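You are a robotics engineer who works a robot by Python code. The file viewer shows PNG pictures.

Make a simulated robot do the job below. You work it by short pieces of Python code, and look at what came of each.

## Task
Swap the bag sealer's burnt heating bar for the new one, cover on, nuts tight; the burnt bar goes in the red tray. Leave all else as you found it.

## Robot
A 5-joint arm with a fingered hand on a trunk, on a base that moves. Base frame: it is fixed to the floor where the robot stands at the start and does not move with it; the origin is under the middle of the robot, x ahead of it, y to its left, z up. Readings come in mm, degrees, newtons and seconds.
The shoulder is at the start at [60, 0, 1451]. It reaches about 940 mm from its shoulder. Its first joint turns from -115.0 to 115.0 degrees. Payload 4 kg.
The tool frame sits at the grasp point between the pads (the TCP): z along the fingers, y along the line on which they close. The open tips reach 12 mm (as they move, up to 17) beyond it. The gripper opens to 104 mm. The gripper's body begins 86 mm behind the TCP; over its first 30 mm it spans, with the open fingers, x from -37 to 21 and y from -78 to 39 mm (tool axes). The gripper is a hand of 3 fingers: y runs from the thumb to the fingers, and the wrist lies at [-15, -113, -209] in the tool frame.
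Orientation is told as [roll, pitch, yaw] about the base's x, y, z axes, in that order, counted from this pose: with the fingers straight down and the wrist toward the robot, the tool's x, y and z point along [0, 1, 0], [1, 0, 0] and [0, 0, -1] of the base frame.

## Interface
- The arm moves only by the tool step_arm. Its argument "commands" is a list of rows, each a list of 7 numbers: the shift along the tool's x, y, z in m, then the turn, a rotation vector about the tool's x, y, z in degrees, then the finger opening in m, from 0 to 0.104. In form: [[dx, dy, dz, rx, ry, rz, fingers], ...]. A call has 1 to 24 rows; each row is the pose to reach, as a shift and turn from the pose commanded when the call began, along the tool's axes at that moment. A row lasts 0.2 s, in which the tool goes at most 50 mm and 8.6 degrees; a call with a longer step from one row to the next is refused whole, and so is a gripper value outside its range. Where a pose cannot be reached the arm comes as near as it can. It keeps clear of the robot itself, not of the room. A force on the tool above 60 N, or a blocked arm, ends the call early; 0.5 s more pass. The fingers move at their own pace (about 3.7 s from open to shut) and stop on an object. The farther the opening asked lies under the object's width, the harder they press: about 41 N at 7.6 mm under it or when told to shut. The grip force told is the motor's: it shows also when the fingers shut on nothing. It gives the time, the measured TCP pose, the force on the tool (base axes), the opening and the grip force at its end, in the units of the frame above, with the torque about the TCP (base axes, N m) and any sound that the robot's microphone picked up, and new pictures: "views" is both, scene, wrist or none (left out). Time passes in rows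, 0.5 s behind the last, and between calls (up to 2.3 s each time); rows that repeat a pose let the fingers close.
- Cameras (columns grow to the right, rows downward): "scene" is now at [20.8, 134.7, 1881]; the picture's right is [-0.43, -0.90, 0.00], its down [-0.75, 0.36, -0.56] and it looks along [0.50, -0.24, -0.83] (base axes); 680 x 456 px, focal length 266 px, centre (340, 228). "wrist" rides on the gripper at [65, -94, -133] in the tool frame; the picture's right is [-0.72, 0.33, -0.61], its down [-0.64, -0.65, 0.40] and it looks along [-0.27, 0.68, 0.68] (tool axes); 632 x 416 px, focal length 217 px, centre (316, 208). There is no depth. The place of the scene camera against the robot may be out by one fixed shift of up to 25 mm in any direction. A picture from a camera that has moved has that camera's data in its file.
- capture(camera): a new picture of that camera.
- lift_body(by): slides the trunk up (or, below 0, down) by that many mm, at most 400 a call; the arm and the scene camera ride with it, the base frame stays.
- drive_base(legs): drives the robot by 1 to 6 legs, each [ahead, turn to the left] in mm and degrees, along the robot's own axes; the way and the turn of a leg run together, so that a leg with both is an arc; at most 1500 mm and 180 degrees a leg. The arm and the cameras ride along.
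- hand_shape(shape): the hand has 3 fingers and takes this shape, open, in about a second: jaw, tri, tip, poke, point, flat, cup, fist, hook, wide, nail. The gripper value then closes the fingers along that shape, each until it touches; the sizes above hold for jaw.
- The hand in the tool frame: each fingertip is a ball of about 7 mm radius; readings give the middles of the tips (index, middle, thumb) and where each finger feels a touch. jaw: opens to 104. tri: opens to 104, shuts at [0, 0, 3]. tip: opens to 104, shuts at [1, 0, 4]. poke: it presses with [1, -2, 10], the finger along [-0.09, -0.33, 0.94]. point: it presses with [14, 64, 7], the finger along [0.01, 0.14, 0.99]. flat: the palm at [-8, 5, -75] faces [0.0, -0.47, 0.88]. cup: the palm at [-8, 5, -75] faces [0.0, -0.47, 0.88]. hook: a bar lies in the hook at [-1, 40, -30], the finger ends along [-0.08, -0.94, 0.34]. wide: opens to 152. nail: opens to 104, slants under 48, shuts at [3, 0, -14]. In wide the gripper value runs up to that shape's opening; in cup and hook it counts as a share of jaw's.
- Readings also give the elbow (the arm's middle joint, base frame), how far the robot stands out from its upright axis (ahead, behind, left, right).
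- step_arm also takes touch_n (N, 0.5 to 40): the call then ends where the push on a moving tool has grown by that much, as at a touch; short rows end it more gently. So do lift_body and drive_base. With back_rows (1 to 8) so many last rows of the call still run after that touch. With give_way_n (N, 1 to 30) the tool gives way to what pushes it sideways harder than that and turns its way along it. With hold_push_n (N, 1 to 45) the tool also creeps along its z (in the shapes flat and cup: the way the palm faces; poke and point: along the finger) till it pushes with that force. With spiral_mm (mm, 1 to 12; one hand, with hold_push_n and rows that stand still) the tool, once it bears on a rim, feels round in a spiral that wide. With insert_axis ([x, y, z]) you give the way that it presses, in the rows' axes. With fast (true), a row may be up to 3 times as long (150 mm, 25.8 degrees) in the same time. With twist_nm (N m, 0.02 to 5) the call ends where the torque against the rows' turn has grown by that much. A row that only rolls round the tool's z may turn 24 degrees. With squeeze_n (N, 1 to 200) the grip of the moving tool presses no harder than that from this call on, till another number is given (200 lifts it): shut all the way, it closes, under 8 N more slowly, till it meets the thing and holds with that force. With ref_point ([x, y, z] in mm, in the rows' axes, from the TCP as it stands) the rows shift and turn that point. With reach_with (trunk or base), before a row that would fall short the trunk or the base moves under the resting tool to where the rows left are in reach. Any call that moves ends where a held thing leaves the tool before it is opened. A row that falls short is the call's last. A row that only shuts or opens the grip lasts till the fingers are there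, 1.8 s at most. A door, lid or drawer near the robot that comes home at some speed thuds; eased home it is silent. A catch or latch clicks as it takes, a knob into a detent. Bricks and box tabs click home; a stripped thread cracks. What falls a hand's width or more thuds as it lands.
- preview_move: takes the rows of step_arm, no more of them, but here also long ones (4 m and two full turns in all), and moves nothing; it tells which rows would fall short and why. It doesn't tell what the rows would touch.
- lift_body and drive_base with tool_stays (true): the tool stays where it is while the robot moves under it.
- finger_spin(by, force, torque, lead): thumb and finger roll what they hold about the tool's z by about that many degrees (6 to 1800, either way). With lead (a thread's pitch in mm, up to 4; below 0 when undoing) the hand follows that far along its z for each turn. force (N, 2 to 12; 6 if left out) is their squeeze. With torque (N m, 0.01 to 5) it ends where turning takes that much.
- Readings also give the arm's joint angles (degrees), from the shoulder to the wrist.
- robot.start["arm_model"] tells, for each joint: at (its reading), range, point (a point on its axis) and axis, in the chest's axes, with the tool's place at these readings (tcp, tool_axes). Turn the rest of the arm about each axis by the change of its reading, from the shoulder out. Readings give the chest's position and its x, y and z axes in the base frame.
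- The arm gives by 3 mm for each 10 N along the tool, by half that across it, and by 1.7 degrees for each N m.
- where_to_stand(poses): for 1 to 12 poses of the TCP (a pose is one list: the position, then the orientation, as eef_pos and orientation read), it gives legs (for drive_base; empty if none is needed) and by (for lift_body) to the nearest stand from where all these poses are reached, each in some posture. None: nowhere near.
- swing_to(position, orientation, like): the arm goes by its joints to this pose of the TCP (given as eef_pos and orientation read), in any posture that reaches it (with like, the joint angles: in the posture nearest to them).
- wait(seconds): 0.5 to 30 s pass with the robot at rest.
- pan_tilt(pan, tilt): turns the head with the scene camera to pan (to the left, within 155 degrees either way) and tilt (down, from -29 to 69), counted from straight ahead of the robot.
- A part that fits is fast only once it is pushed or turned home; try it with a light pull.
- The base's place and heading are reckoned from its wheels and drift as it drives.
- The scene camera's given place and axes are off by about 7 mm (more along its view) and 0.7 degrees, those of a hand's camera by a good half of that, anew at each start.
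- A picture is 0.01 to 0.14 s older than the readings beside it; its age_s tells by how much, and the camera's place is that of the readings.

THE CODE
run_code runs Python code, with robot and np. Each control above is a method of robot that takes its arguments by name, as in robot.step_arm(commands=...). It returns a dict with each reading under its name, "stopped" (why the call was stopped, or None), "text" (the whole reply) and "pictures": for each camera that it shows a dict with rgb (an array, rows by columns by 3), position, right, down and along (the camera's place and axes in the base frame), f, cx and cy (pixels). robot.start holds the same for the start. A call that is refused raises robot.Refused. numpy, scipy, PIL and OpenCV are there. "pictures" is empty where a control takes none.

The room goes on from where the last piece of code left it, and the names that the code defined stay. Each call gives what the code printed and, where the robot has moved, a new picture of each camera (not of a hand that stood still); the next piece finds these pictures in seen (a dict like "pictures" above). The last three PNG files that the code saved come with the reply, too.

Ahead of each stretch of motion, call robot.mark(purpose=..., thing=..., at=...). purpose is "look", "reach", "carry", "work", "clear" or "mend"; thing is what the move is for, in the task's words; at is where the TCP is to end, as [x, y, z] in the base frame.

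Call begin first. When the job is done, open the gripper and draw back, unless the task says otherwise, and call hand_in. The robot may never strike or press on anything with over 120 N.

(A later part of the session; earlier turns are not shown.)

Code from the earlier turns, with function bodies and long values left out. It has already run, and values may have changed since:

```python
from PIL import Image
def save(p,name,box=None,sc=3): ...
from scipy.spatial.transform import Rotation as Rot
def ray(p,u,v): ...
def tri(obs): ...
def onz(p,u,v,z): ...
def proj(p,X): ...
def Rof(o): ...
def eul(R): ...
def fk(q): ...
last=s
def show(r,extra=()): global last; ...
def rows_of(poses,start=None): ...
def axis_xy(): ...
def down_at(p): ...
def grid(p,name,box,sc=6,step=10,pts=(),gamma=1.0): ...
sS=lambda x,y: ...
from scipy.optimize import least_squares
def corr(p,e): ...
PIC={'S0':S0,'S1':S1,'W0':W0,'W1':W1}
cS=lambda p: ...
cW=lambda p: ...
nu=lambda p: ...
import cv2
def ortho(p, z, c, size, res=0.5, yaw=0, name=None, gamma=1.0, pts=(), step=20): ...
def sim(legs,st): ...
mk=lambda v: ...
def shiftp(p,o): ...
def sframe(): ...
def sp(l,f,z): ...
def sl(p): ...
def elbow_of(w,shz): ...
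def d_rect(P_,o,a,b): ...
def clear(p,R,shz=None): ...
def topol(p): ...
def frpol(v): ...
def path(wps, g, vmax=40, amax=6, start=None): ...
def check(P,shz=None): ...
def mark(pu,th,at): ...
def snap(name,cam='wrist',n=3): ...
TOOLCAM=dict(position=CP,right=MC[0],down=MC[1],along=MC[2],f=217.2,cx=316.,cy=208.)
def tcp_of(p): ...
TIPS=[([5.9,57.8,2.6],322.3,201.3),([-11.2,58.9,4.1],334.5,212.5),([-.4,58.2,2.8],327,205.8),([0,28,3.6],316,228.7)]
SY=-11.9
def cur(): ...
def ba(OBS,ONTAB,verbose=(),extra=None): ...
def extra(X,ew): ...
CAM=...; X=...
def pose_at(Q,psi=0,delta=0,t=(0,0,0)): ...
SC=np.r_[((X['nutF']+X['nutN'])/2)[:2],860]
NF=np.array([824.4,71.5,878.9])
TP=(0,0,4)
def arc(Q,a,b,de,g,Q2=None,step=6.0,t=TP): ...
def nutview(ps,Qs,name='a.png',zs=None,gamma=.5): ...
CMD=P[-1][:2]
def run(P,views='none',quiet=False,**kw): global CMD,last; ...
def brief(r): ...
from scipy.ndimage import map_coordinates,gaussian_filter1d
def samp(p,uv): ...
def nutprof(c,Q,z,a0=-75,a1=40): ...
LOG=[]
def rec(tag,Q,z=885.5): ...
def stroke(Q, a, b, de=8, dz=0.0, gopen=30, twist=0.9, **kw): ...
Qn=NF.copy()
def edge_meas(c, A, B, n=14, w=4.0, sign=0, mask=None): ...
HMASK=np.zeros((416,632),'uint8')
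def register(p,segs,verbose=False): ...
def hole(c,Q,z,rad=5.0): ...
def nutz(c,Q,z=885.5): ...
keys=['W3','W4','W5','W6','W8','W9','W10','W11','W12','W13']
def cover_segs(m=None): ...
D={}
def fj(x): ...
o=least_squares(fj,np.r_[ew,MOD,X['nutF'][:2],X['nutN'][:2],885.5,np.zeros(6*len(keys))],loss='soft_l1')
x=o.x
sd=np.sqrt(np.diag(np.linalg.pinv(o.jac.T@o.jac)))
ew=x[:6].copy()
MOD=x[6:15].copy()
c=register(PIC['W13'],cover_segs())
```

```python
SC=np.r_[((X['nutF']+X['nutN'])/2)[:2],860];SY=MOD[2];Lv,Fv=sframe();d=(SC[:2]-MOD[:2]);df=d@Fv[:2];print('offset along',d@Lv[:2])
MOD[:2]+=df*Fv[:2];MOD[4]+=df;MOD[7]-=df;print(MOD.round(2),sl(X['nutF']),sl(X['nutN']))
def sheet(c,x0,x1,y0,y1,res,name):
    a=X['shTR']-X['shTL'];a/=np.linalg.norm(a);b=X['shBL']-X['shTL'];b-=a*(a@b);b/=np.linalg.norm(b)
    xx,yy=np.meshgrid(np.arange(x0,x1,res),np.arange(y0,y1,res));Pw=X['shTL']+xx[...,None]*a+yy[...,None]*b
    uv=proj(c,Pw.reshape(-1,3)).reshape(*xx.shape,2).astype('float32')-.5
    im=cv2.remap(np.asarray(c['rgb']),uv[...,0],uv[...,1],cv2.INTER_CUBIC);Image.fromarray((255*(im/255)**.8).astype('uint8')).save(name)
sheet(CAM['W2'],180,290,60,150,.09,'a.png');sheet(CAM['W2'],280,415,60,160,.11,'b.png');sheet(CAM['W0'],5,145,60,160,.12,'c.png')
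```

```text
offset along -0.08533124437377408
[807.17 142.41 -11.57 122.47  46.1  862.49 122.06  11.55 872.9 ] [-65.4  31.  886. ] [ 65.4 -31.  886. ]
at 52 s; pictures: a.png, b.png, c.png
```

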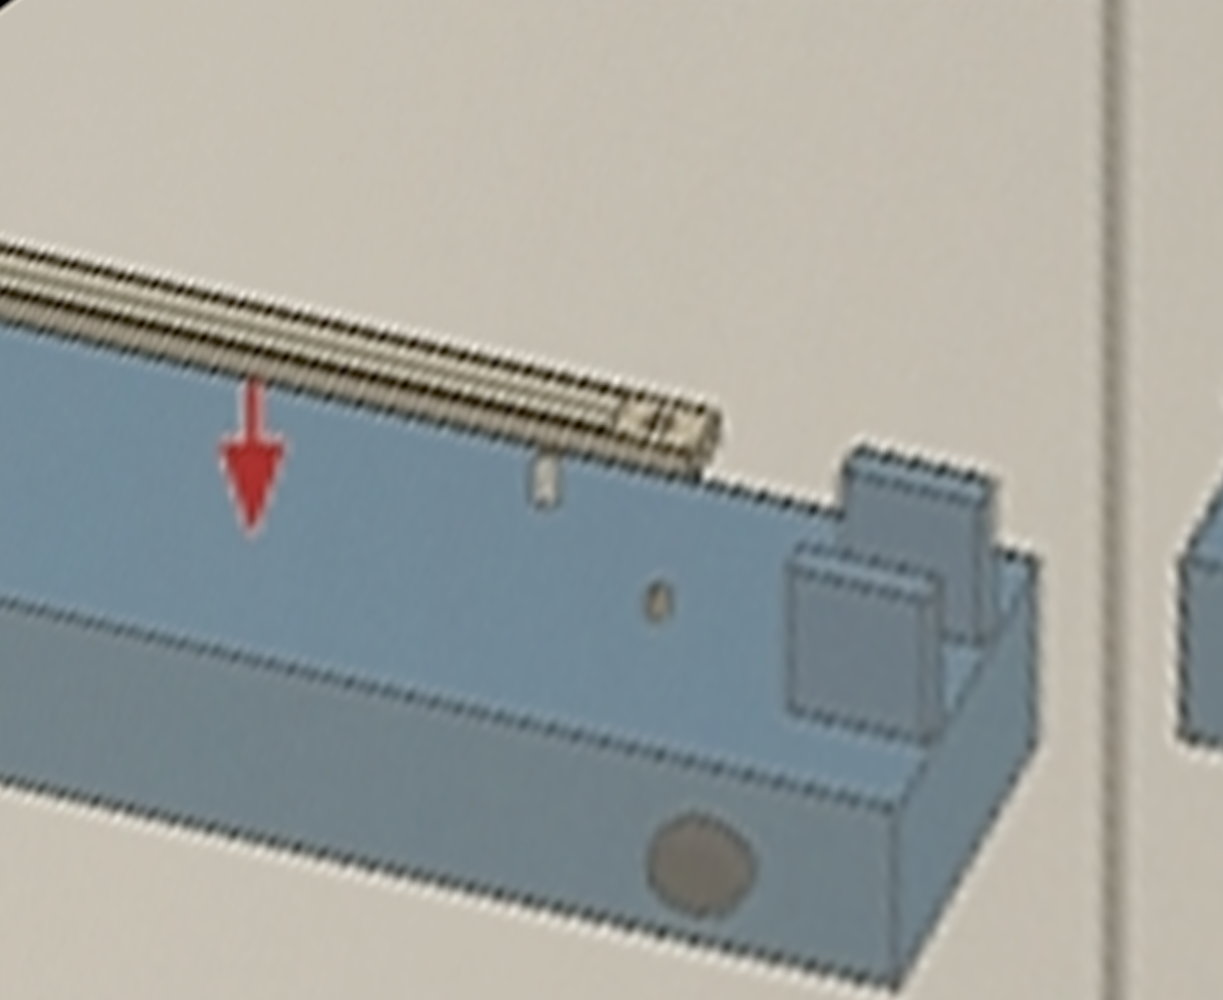

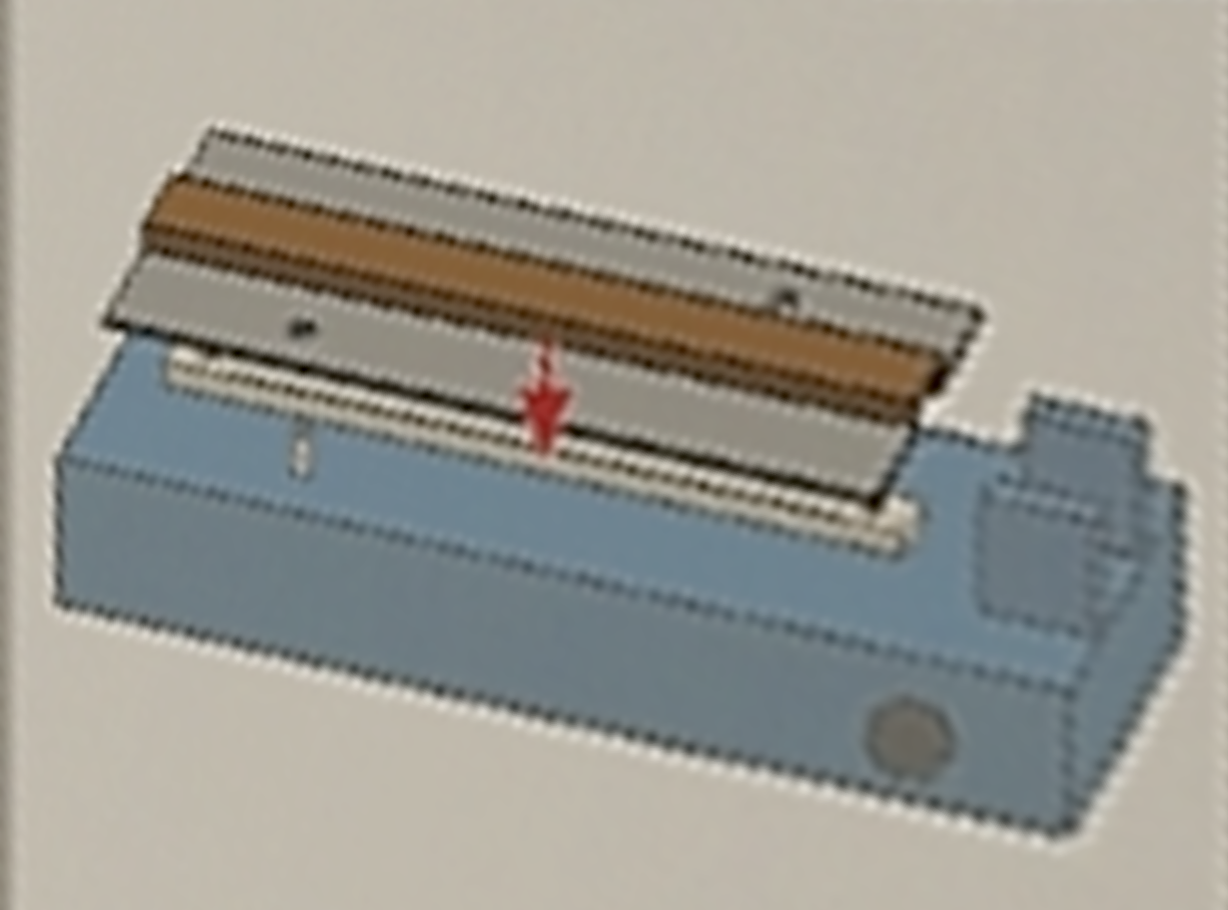

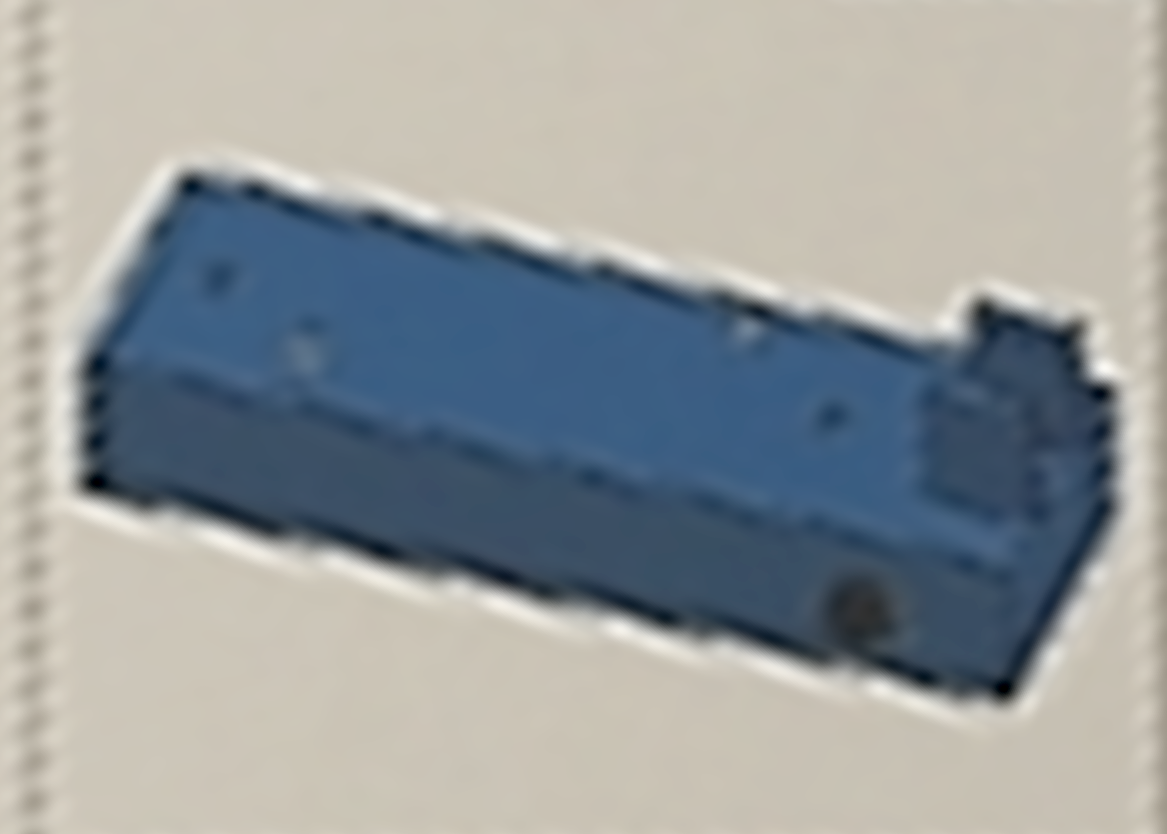

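```python
NF=np.r_[X['nutF'][:2],878.9];NNr=np.r_[X['nutN'][:2],881.]
IT=(0.3,22.8,4.5)   # index tip centre at opening 30
def dial_pose(N,ang,z,rad=9.3,de=10):
    a=np.radians(ang);return pose_at([N[0]+rad*np.cos(a),N[1]+rad*np.sin(a),z],0,de,IT)
def blend(Q0,ps0,de0,Q1,ps1,de1,g,n,t=TP,up=0,zfirst=1.0):
    out=[]
    for k in range(1,n+1):
        u=k/n;Q=np.array(Q0)+(np.array(Q1)-Q0)*u;Q[2]+=up*np.sin(np.pi*u)
        out.append((*pose_at(Q,ps0+(ps1-ps0)*u,de0+(de1-de0)*u,t),g))
    return out
def to_dial(N,Q,ps,de,ztop,ang,de1=10):
    p1,R1=dial_pose(N,ang,ztop+10,de=de1);Q1=p1+R1@np.array(TP);Qm=np.r_[Q[:2],Q1[2]]
    P=[(*CMD,30)]+blend(Q,ps,de,Qm,ps/2,de,30,3)+blend(Qm,ps/2,de,Q1,0,de1,30,3);check(P)
    run(P,quiet=True)
    return run([(*dial_pose(N,ang,ztop+10-1.5*k,de=de1),30) for k in range(1,6)],touch_n=2.5)
mark('work','far nut',dial_pose(NF,-15,893)[0])
r=to_dial(NF,Qn,33,8,886.5,-15);p,R=cur();print('tip centre',p+R@np.array(r['fingertips'][0]))
def rec(tag,N,z):
    p=snap('W%d'%(len([k for k in PIC if k[0]=='W'])),n=2);LOG.append((tag,p));c=register(p,cover_segs())
    print('   ',tag,nutz(c,N,z));return c
c=rec('d0',NF,886.5);grid(c,'a.png',(260,200,360,300),7,10,pts=[X['nutF']],gamma=.55)
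```

```text
7 rows; min clearance sheet/lever/wall [62. 34. 98.]
t 55.4 stop stopped in row 4: the force on the tool changed by as much as was asked; the commanded pose now lies on the row's line, as far along as the tool got pos [812.9, 75.8, 903.3] ori [0.2, 9.7, -16.8] err [0. 0. 0.] [0. 0. 0.] F [-0.2, 0.8, 2.0] T [0.01, -0.02, 0.04] open 27.7 gf 0.0 tips [0.0, 20.6, 4.2] [0.3, -22.5, 2.5] touch [[3.2, 23.5, 13.1], None, None] []
tip centre [831.66563212  70.14963599 895.68918943]
    d0 (np.float64(886.8), array([0.21, 0.15]))
at 55 s; pictures: scene, wrist, a.png
```

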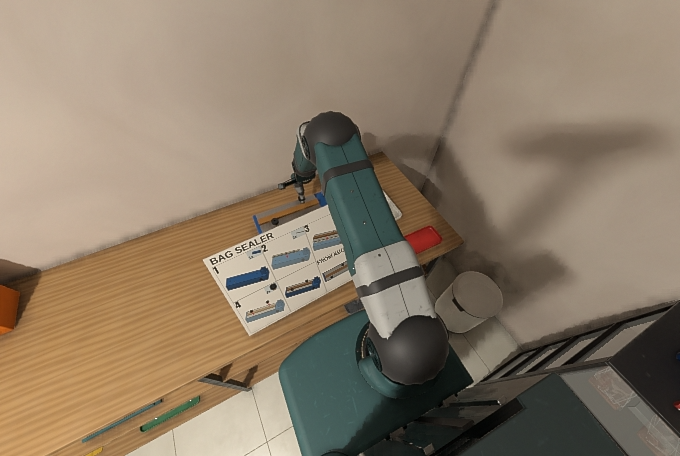

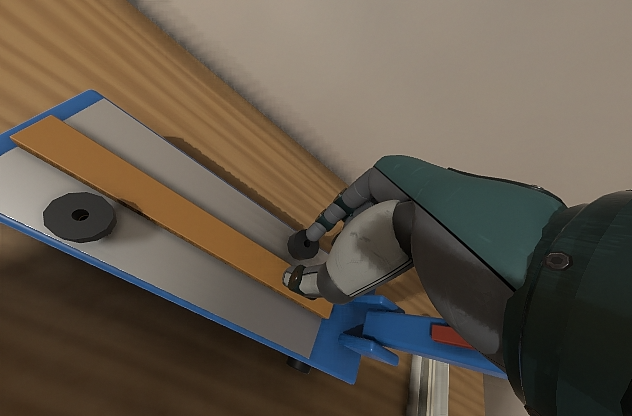

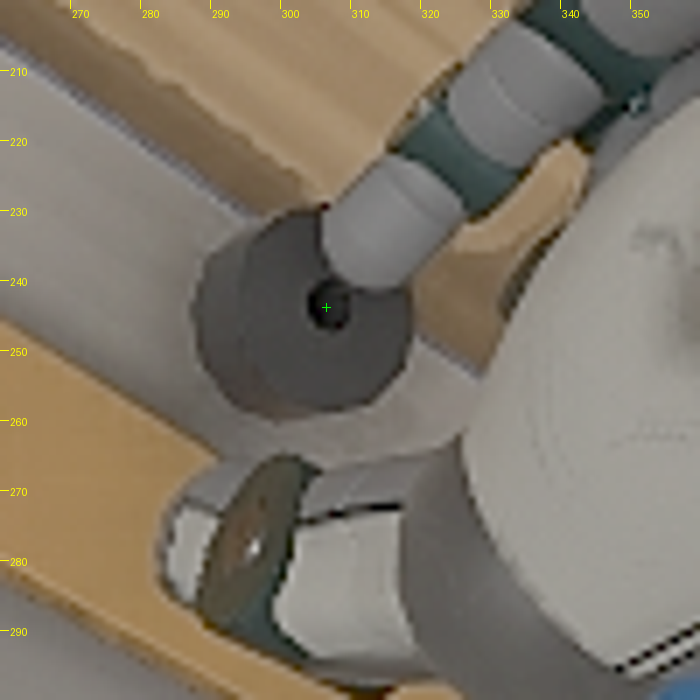

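```python
IT=(0.5,23.5,13.1)
def dial(N,ang,turns,push=5,rad=8.8,de=10,n=12,pitch=1.0,**kw):
    global CMD
    p,R=CMD;z=(p+R@np.array(IT))[2];sg=np.sign(turns);K=int(round(abs(turns)*n))
    P=[(*dial_pose(N,ang+sg*360*k/n,z+sg*pitch*k/n,rad,de),30) for k in range(1,K+1)]
    r=run(P,hold_push_n=push,**kw)
    if not r['stopped']:
        zt_=CMD[1][:,2];CMD=(CMD[0]+zt_*((cur()[0]-CMD[0])@zt_+0.3*r['contact_force'][2]),CMD[1])
    return r
r=dial(NF,-15,2);print(r['text'][-300:])
c=rec('d1',NF,888);grid(c,'a.png',(260,200,360,300),7,10,pts=[X['nutF']],gamma=.55)
```

```text
t 60.7 stop None pos [810.4, 75.8, 902.1] ori [0.0, 10.1, -17.0] err [-2.4  0.5 -3.3] [ 0.   0.1 -0.2] F [-4.5, -0.4, 5.0] T [-0.06, 0.01, -0.04] open 26.0 gf 0.1 tips [0.3, 17.0, 2.9] [0.3, -22.5, 2.5] touch [[-0.6, 18.1, 11.3], None, None] []
 [0.0, 0.0]
trunk travel left (down, up): [-779.0, 211.0]
robot x, y, heading: [134.6, 260.1, -12.7]
stands out: [755.0, 286.0, 326.0, 326.0]
chest position: [134.9, 260.1, 1266.0]
chest axes: [[0.9756, -0.2195, 0.0007], [0.2195, 0.9756, 0.0001], [-0.0007, 0.0001, 1.0]]
head pan, tilt: [-25.4, 56.1]
    d1 (np.float64(881.28), array([-0.16, -0.12]))
at 61 s; pictures: scene, wrist, a.png
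```

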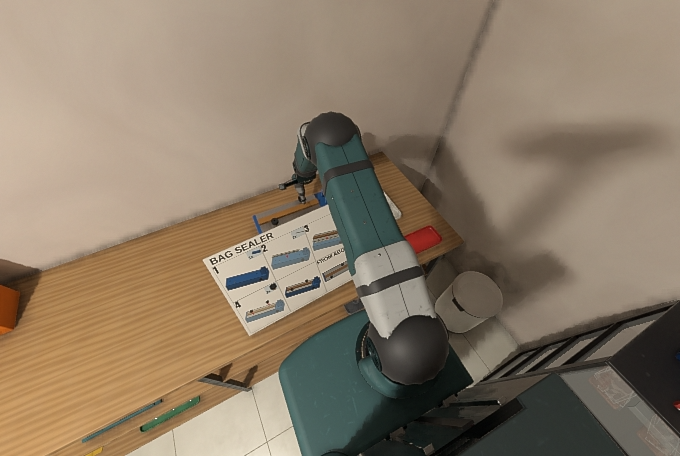

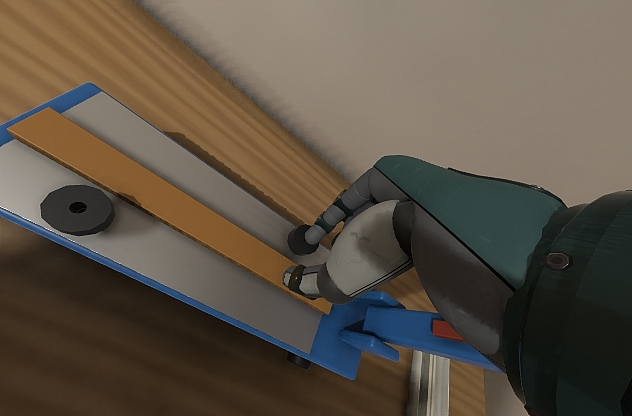

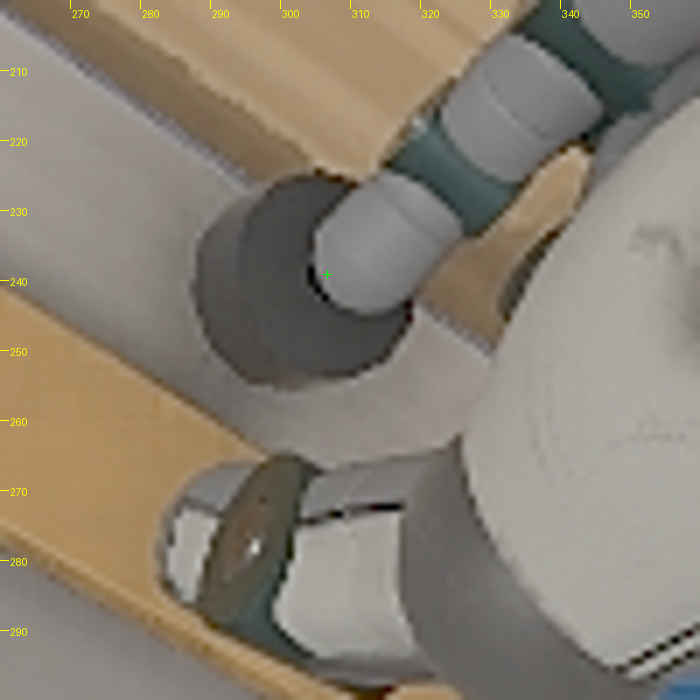

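```python
def nutz2(c,N,z):
    h=np.r_[nutprof(c,N,z)[0],z];d=h-c['position'];t=(np.array(N[:2])-h[:2])@d[:2]/(d[:2]@d[:2]);x=h+t*d
    return round(x[2],2),(x[:2]-N[:2]).round(2)
print(nutz2(c,NF,887),nutz2(register(LOG[-2][1],cover_segs()),NF,887))
CMD=cur();p,R=CMD;Q0=p+R@np.array(TP)
Qr=np.r_[NF[:2],880.3]
def bow(Q,sg,cycles,de=8,D=43.,g=30,itf=2.8,al=50,na=5,rise=0.):
    # sg=+1 undoes (anticlockwise from above)
    p0,R=pose_at(Q,0,de,TP);xh=R[:,0];yh=np.cross(xh,[0,0,1.]);out=[]
    for h in range(int(round(2*cycles))):
        s_=1 if h%2==0 else -1
        for th in np.radians(np.linspace(-al,al,na+1)):
            q=np.array(Q)+s_*(sg*18.5*np.sin(th)*xh+(18.3*np.cos(th)-itf-D/2)*yh)+[0,0,rise*h/2];out.append((*pose_at(q,0,de,TP),g))
        q=np.array(Q)+s_*sg*(18.5*np.sin(np.radians(al))+2)*xh+[0,0,rise*h/2];out.append((*pose_at(q,0,de,TP),g))
    return out
B=bow(Qr,1,1)
P=[(*pose_at(Q0+[0,0,4],0,10,TP),30),(*pose_at(np.r_[NF[:2],Q0[2]+4],0,9,TP),30),(*pose_at(np.r_[NF[:2],893],0,8,TP),30),(*pose_at(np.r_[NF[:2],884],0,8,TP),30),(*pose_at(Qr,0,8,TP),30)]
mark('work','far nut',P[-1][0])
r=run(P);c=rec('b0',NF,887)
r=run(B[:4]);c=rec('b0.25',NF,887);print(nutprof(register(LOG[-2][1],cover_segs()),NF,887),nutprof(c,NF,887))
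grid(c,'a.png',(260,200,360,300),7,10,pts=[X['nutF']],gamma=.55)
```

```text
(np.float64(890.06), array([0.58, 0.43])) (np.float64(887.45), array([0.28, 0.2 ]))
t 62.1 stop None pos [826.7, 72.2, 880.9] ori [0.1, 8.2, -16.7] err [ 1.7  0.3 -3.4] [0.2 0.2 0.1] F [-0.4, 0.3, 0.5] T [0.04, 0.02, 0.01] open 31.5 gf 0.0 tips [0.5, 21.7, 3.7] [0.3, -22.5, 2.5] touch [None, None, [4.1, -26.7, 11.7]] []
    b0 (np.float64(886.56), array([-0.02, -0.01]))
t 63.3 stop None pos [821.4, 75.7, 881.8] ori [-0.1, 8.1, -16.4] err [ 1.5 -1.1 -2.5] [-0.1  0.1  0.1] F [1.5, -1.4, 2.4] T [0.06, 0.06, 0.04] open 30.5 gf 0.1 tips [-0.5, 23.1, 5.1] [-0.8, -23.4, 3.0] touch [[-1.6, 17.9, 4.0], None, [2.7, -26.4, 11.9]] []
    b0.25 (np.float64(886.57), array([0.06, 0.04]))
(array([824.56261966,  71.87059552]), np.float64(12.827258184529889), np.float64(0.23635451427037618), np.float64(1.0), np.float64(0.3304949769840917)) (array([824.84376986,  72.5176132 ]), np.float64(20.47095257930947), np.float64(0.2169022355315828), np.float64(1.0), np.float64(0.1797423501269373))
at 63 s; pictures: scene, wrist, a.png
```

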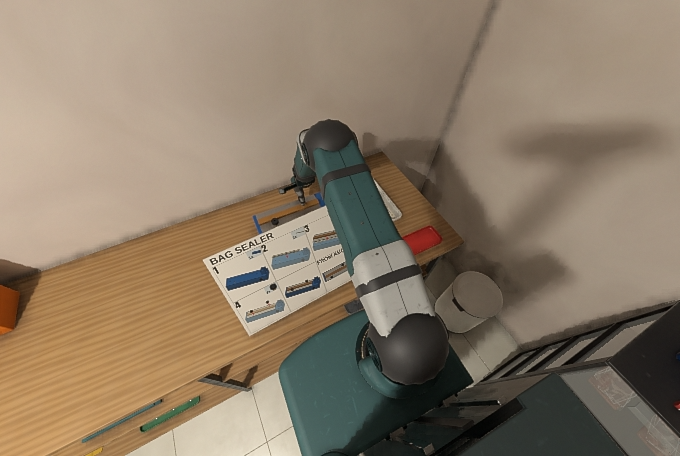

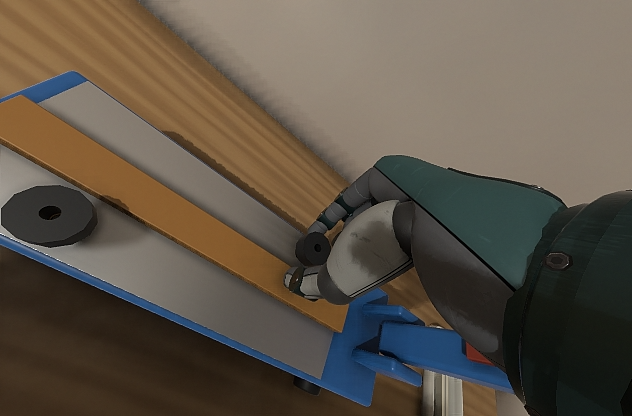

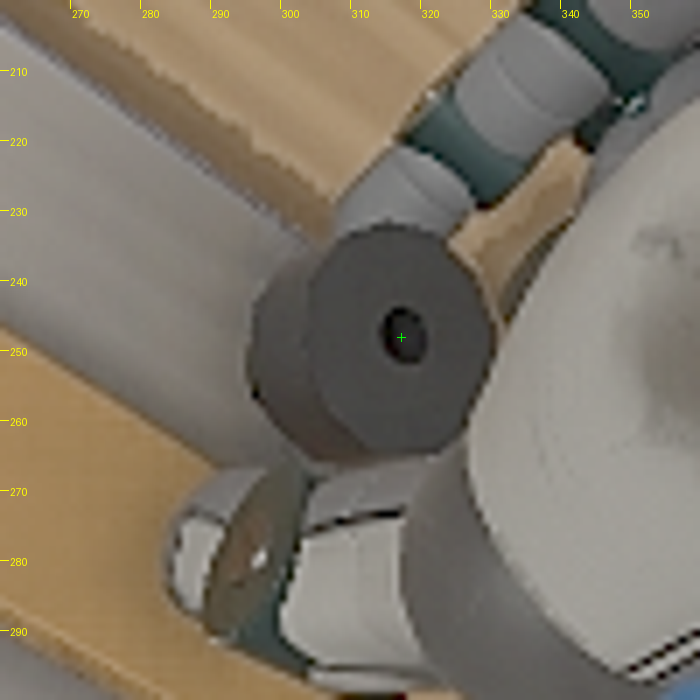

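```python
def sync(gain=1.0,pic=None):
    global CMD
    p,R=cur()
    if pic is not None: p=(p+tcp_of(pic)[0])/2
    F=np.array(last.get('mean force',last['contact_force']));F=F*(np.linalg.norm(F)>1.3)
    d=p-F*[.15,.15,.3]-CMD[0];w=Rot.from_matrix(R@CMD[1].T).as_rotvec()
    CMD=(CMD[0]+gain*d,Rot.from_rotvec(w*gain*.5).as_matrix()@CMD[1])
CMD=(CMD[0]+[1.5,-.4,-3.2],CMD[1])
r=run(B[4:]+bow(Qr+[0,0,.3],1,1));c=rec('b2',NF,888)
grid(c,'a.png',(260,200,360,300),7,10,pts=[X['nutF']],gamma=.55)
```

```text
t 68.6 stop None pos [817.4, 57.5, 883.4] ori [-0.2, 8.0, -17.8] err [-2.9  1.1 -1.2] [-0.2  0.1  0.3] F [0.1, -0.1, -0.6] T [-0.01, 0.02, -0.04] open 28.5 gf 0.1 tips [0.3, 21.9, 4.3] [-0.4, -22.1, 3.5] touch None []
    b2 (np.float64(886.97), array([0.06, 0.05]))
at 69 s; pictures: scene, wrist, a.png
```

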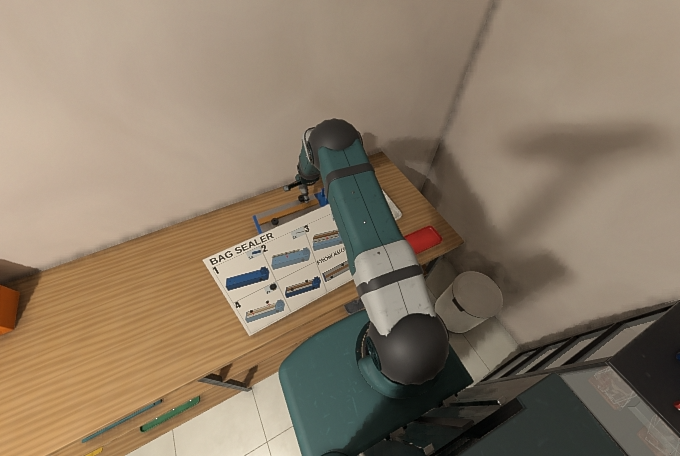

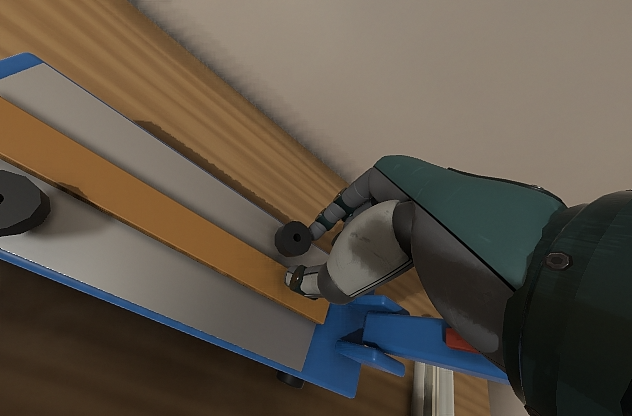

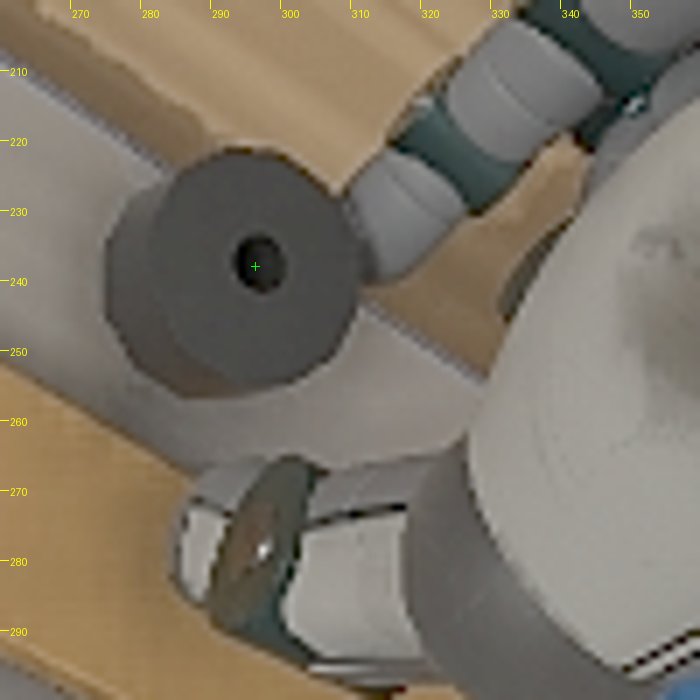

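```python
def fkpos(r):
    p,R=fk(r['joint angles']);A=np.array(r['chest axes']).T;return np.array(r['chest position'])+A@p
print('cam',(tcp_of(LOG[-1][1])[0]-CMD[0]).round(1),'fk',(fkpos(last)-CMD[0]).round(1))
last=robot.wait(seconds=0.5);brief(last);c=rec('b2w',NF,887);print('cam',(tcp_of(LOG[-1][1])[0]-CMD[0]).round(1),'fk',(fkpos(last)-CMD[0]).round(1),last['chest position'],last['robot x, y, heading'])
```

```text
cam [-1.2  0.7 -2. ] fk [-1.4 -0.7 -1. ]
t 69.1 stop None pos [817.7, 57.8, 883.6] ori [-0.2, 8.0, -17.8] err [-2.6  1.4 -1. ] [-0.2  0.1  0.3] F [-0.09, -0.62, 0.18] T [0.01, 0.0, -0.01] open 27.4 gf 0.1 tips [0.3, 21.9, 4.3] [-0.4, -21.8, 3.2] touch None []
    b2w (np.float64(887.08), array([0.08, 0.07]))
cam [-0.9  1.  -1.8] fk [-0.5  0.4 -0.5] [136.0, 258.5, 1266.4] [134.6, 260.1, -12.7]
at 69 s; pictures: scene, wrist
```

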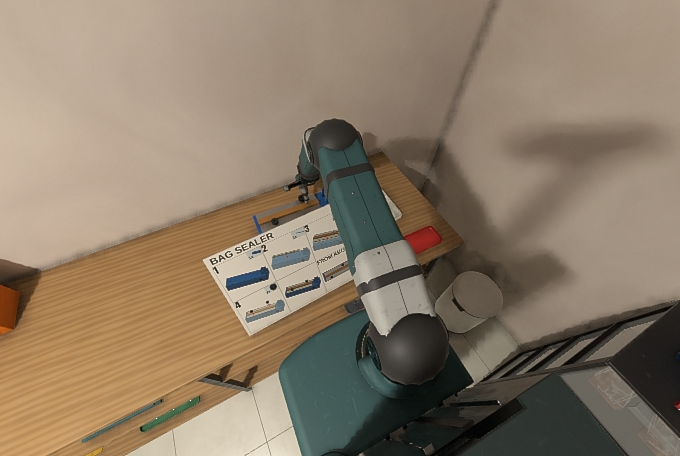

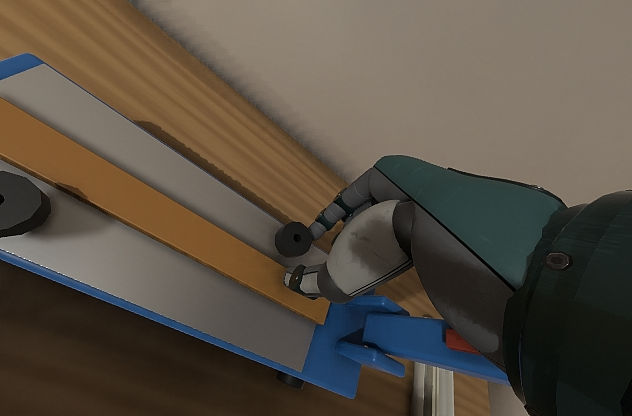

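```python
def tcp_reg(c):
    tc=corr(TOOLCAM,ew);Mt=np.array([tc['right'],tc['down'],tc['along']]);R=np.array([c['right'],c['down'],c['along']]).T@Mt
    return c['position']-R@tc['position'],R
def rec(tag,N,z,gain=0.,segs=None):
    global CMD
    p=snap('W%d'%(len([k for k in PIC if k[0]=='W'])),n=2);LOG.append((tag,p));c=register(p,segs or cover_segs());pt,Rt=tcp_reg(c)
    print('   ',tag,nutz(c,N,z) if N is not None else '','reg err',(pt-CMD[0]).round(1),'cam err',(tcp_of(p)[0]-CMD[0]).round(1))
    if gain: CMD=(CMD[0]+gain*(pt-CMD[0]),CMD[1])
    return c
def bow(Q,sg,cycles,de=8,D=43.5,g=30,itf=5.5,al=54,na=4,rise=0.,rx=17.):
    p0,R=pose_at(Q,0,de,TP);xh=R[:,0];yh=np.cross(xh,[0,0,1.]);out=[]
    for h in range(int(round(2*cycles))):
        s_=1 if h%2==0 else -1
        for th in np.radians(np.linspace(-al,al,na+1)):
            q=np.array(Q)+s_*(sg*rx*np.sin(th)*xh+(18.3*np.cos(th)-itf-D/2)*yh)+[0,0,rise*h/2];out.append((*pose_at(q,0,de,TP),g))
        q=np.array(Q)+s_*sg*(rx*np.sin(np.radians(al))+2)*xh+[0,0,rise*h/2];out.append((*pose_at(q,0,de,TP),g))
    return out
c=rec('pre',NF,887,gain=.8)
r=run(bow(Qr,1,2,rise=.3));c=rec('b4',NF,888)
grid(c,'a.png',(260,200,360,300),7,10,pts=[X['nutF']],gamma=.55)
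```

```text
pre (np.float64(887.06), array([0.09, 0.08])) reg err [-0.8  0.8 -1.8] cam err [-0.9  1.  -1.8]
t 74.3 stop None pos [818.7, 54.6, 885.8] ori [-0.2, 8.1, -18.0] err [-1.8 -2.2  1.1] [-0.2  0.2  0.1] F [0.5, -0.4, 0.0] T [-0.01, 0.01, -0.02] open 30.4 gf 0.1 tips [0.3, 21.9, 4.3] [-2.4, -20.0, 1.8] touch None []
    b4 (np.float64(887.94), array([0.06, 0.05])) reg err [-0.7 -0.7 -0.6] cam err [-0.4  0.2 -1.2]
at 74 s; pictures: scene, wrist, a.png
```

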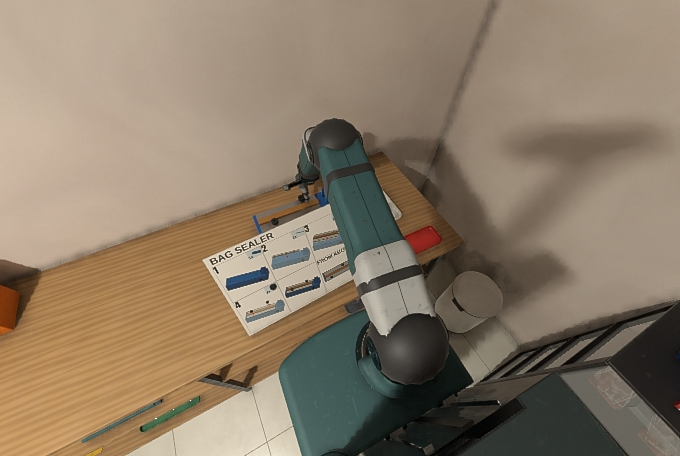

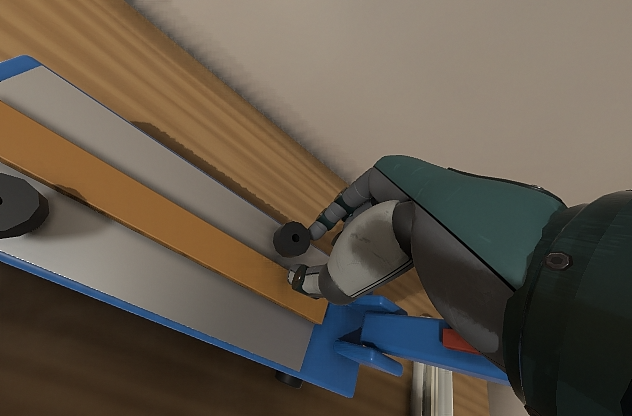

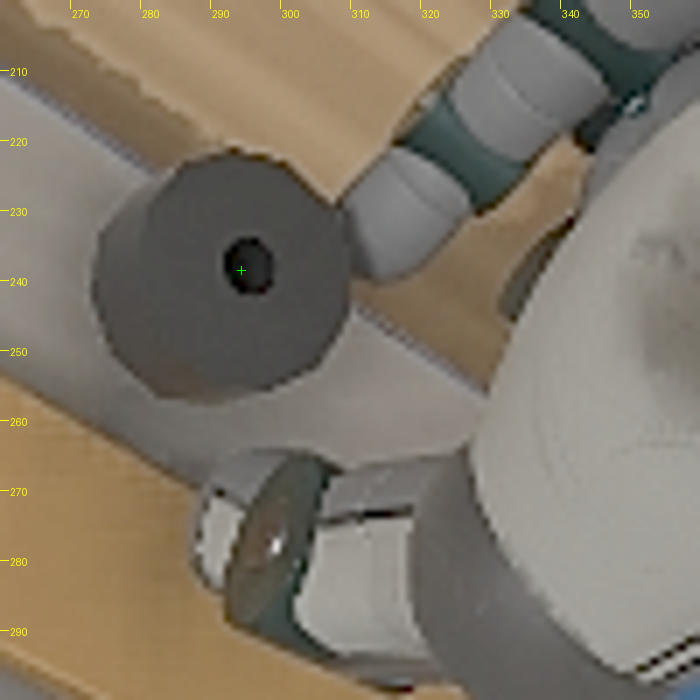

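```python
zc=887.94
for i in range(4):
    Qr[2]=max(880.3,zc-7.2)
    r=run(bow(Qr,1,2,rise=.4));c=rec('b',NF,zc+.9,gain=.4);z2,off=nutz(c,NF,zc+.9);dz=z2-zc;zc=z2
    if dz<.45 or np.hypot(*off)>.5 or zc>891 or r['stopped']: break
grid(c,'a.png',(260,200,360,300),7,10,pts=[X['nutF']],gamma=.55)
```

```text
t 79.6 stop None pos [820.9, 55.8, 887.5] ori [-0.2, 7.9, -17.8] err [ 0.4 -1.   2.2] [-0.2 -0.   0.3] F [0.2, -0.4, 0.9] T [0.02, 0.01, 0.04] open 28.0 gf 0.0 tips [0.3, 21.9, 4.3] [-1.6, -21.5, 3.6] touch None []
    b (np.float64(888.68), array([0.35, 0.28])) reg err [ 1.2 -1.1  0.9] cam err [ 1.1 -0.9  1. ]
t 84.8 stop None pos [818.5, 57.2, 887.4] ori [-0.1, 7.8, -17.9] err [-2.   0.4  1.4] [-0.2 -0.2  0.2] F [0.3, 1.1, 0.2] T [0.02, -0.04, 0.04] open 31.1 gf 0.0 tips [0.3, 21.9, 4.3] [-0.5, -21.1, 3.0] touch None []
    b (np.float64(888.31), array([0.15, 0.12])) reg err [-0.1  0.4 -0.4] cam err [ 0.6  0.1 -0.4]
at 85 s; pictures: scene, wrist, a.png
```

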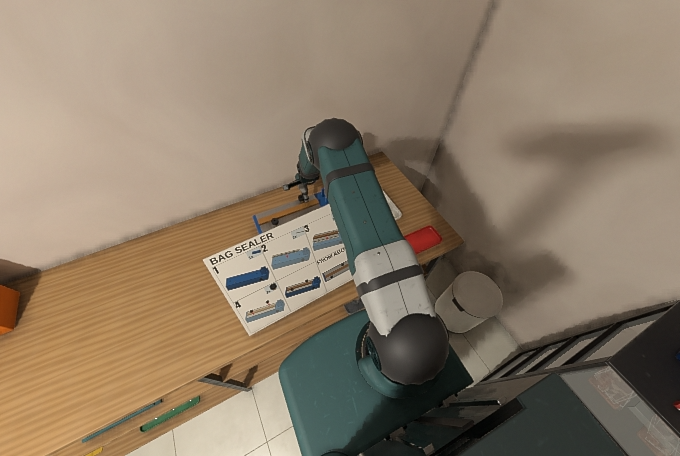

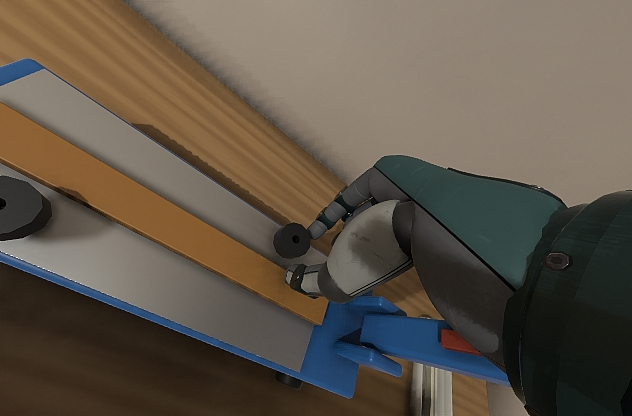

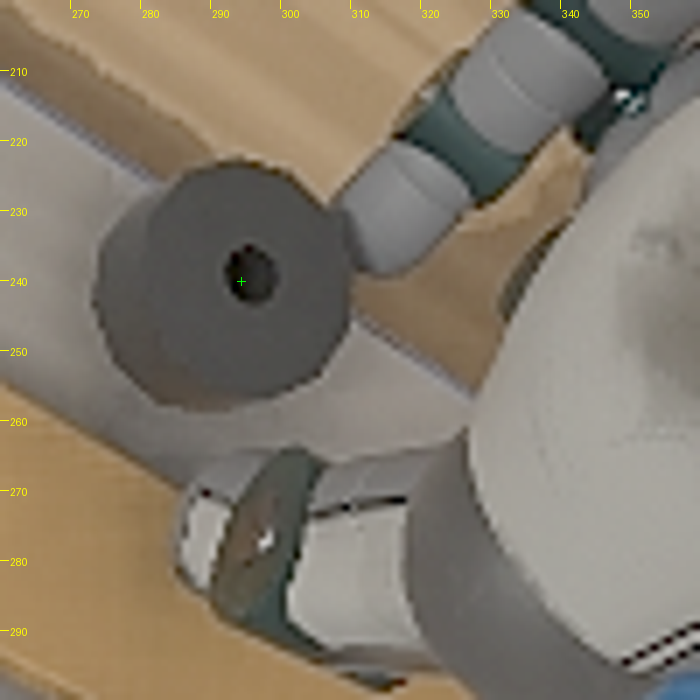

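```python
GF=np.r_[NF[:2],881.8];p,R=CMD
mark('reach','far nut',pose_at(GF,0,0,TP)[0])
P=blend(p+R@np.array(TP),0,8,GF,0,0,30,4);r=run(P);c=rec('g',NF,888.4,gain=.7)
r=run([(*pose_at(GF,0,0,TP),30),(*pose_at(GF,0,0,TP),0),(*pose_at(GF,0,0,TP),0)],squeeze_n=10);c=rec('gripF',NF,888.4);GRIPF=c
mark('carry','far nut',pose_at(GF+[0,0,22],0,0,TP)[0])
r=run([(*pose_at(GF+[0,0,k],0,0,TP),0) for k in (2,4,7,10,14,18,22)],touch_n=4);c=rec('liftF',NF,910);LIFTF=c
grid(c,'a.png',(240,200,360,310),8,10,pts=[X['nutF'],np.r_[NF[:2],862.5]],gamma=.55)
```

```text
t 86.1 stop None pos [823.9, 71.8, 887.4] ori [-0.1, 0.3, -16.6] err [-0.6 -0.3  1.6] [-0.   0.3  0.1] F [0.0, -1.1, 0.1] T [-0.02, 0.01, 0.02] open 32.4 gf 0.0 tips [0.3, 21.9, 4.3] [0.5, -23.0, 4.0] touch None []
    g (np.float64(888.62), array([-0.06, -0.05])) reg err [-0.2  0.4  0.6] cam err [-0.4  0.4  1.5]
t 87.8 stop None pos [823.9, 71.9, 885.9] ori [-0.1, 0.3, -16.6] err [-0.6 -0.2  0.1] [-0.   0.3  0.1] F [-0.31, -0.18, 0.24] T [0.02, 0.01, 0.01] open 21.8 gf 10.1 tips [0.4, 17.8, 4.0] [0.2, -17.8, 2.9] touch [[0.8, 13.7, 4.1], None, [0.7, -12.1, 3.2]] []
    gripF (np.float64(889.39), array([0.38, 0.31])) reg err [ 0.6 -0.2 -0.4] cam err [ 1.3  0.5 -0.5]
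t 89.7 stop None pos [824.1, 72.3, 907.1] ori [-0.1, 0.3, -16.6] err [-0.4  0.2 -0.7] [-0.   0.3  0.1] F [-0.7, 0.0, -0.1] T [0.0, 0.01, 0.02] open 21.6 gf 10.0 tips [0.4, 17.8, 4.0] [0.2, -17.8, 2.9] touch [[1.0, 12.3, 3.7], None, [-0.4, -11.7, 4.0]] []
    liftF (np.float64(911.16), array([-0.05, -0.04])) reg err [-0.1 -0.3 -0.1] cam err [ 0.3  0.1 -0.9]
at 90 s; pictures: scene, wrist, a.png
```

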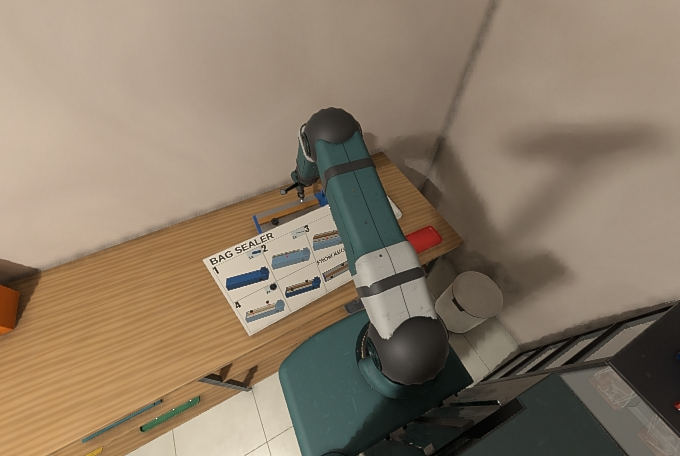

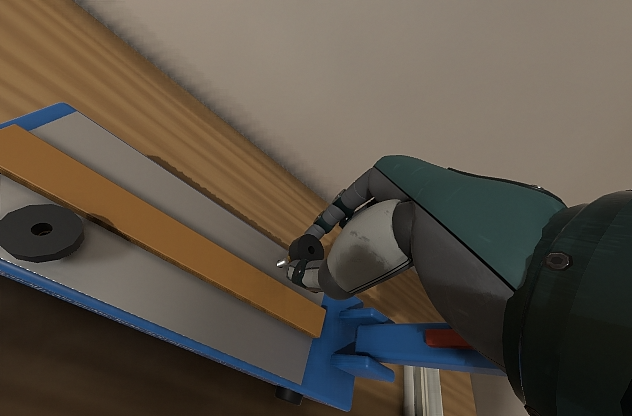

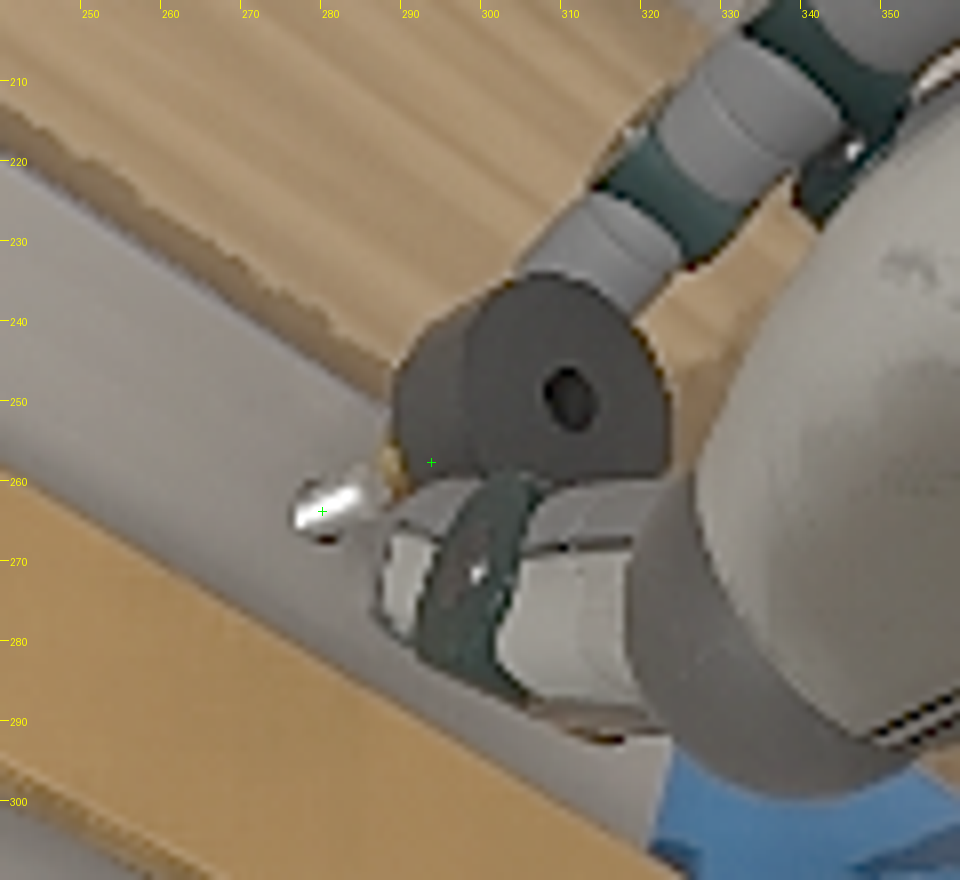

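```python
def fpath(wps,g,**kw): return path(wps,g,start=CMD[0],**kw)
PF=sp(175,85,820)
P=fpath([sp(-50,38,922),sp(140,78,918),sp(175,85,870),PF+[0,0,8]],0,vmax=32);check(P)
print(robot.preview_move(commands=rows_of(P,CMD))['text'][:200])
mark('carry','far nut',PF)
r=run(P)
r=run([(PF+[0,0,z],down_at(PF),0) for z in (6,4,2.5,1,-.5,-2,-3.5)],touch_n=2)
Wp=snap('Wpf');print(tcp_of(Wp)[0]);grid(cW(Wp),'a.png',(240,200,360,310),6,10,gamma=.55)
```

```text
12 rows; min clearance sheet/lever/wall [44. 43. 42.]
every row is in reach
fingertips at the last pose, as now bent (base frame): [[941.0, 299.0, 825.0], [922.0, 289.0, 887.0], [906.0, 296.0, 826.0]]
t 92.5 stop None pos [924.8, 298.0, 827.9] ori [0.0, 0.1, 2.9] err [-0.7  1.3 -0.1] [-0.   0.1  0.1] F [0.1, 0.2, -0.2] T [0.0, 0.01, 0.02] open 21.5 gf 10.4 tips [0.4, 17.8, 4.0] [1.0, -16.7, 2.9] touch [[0.4, 12.8, 3.6], None, [1.2, -12.3, 2.2]] []
t 94.4 stop stopped in row 7: the force on the tool changed by as much as was asked; the commanded pose now lies on the row's line, as far along as the tool got pos [923.2, 296.4, 819.8] ori [0.0, 0.1, 2.9] err [0. 0. 0.] [0. 0. 0.] F [0.3, 0.3, 0.9] T [0.01, 0.01, 0.02] open 21.5 gf 10.4 tips [0.4, 17.8, 4.0] [1.0, -16.7, 2.9] touch [[0.5, 12.9, 3.9], None, [1.3, -13.0, 4.1]] []
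[925.02019933 297.11180708 818.60536287]
at 94 s; pictures: scene, wrist, a.png
```

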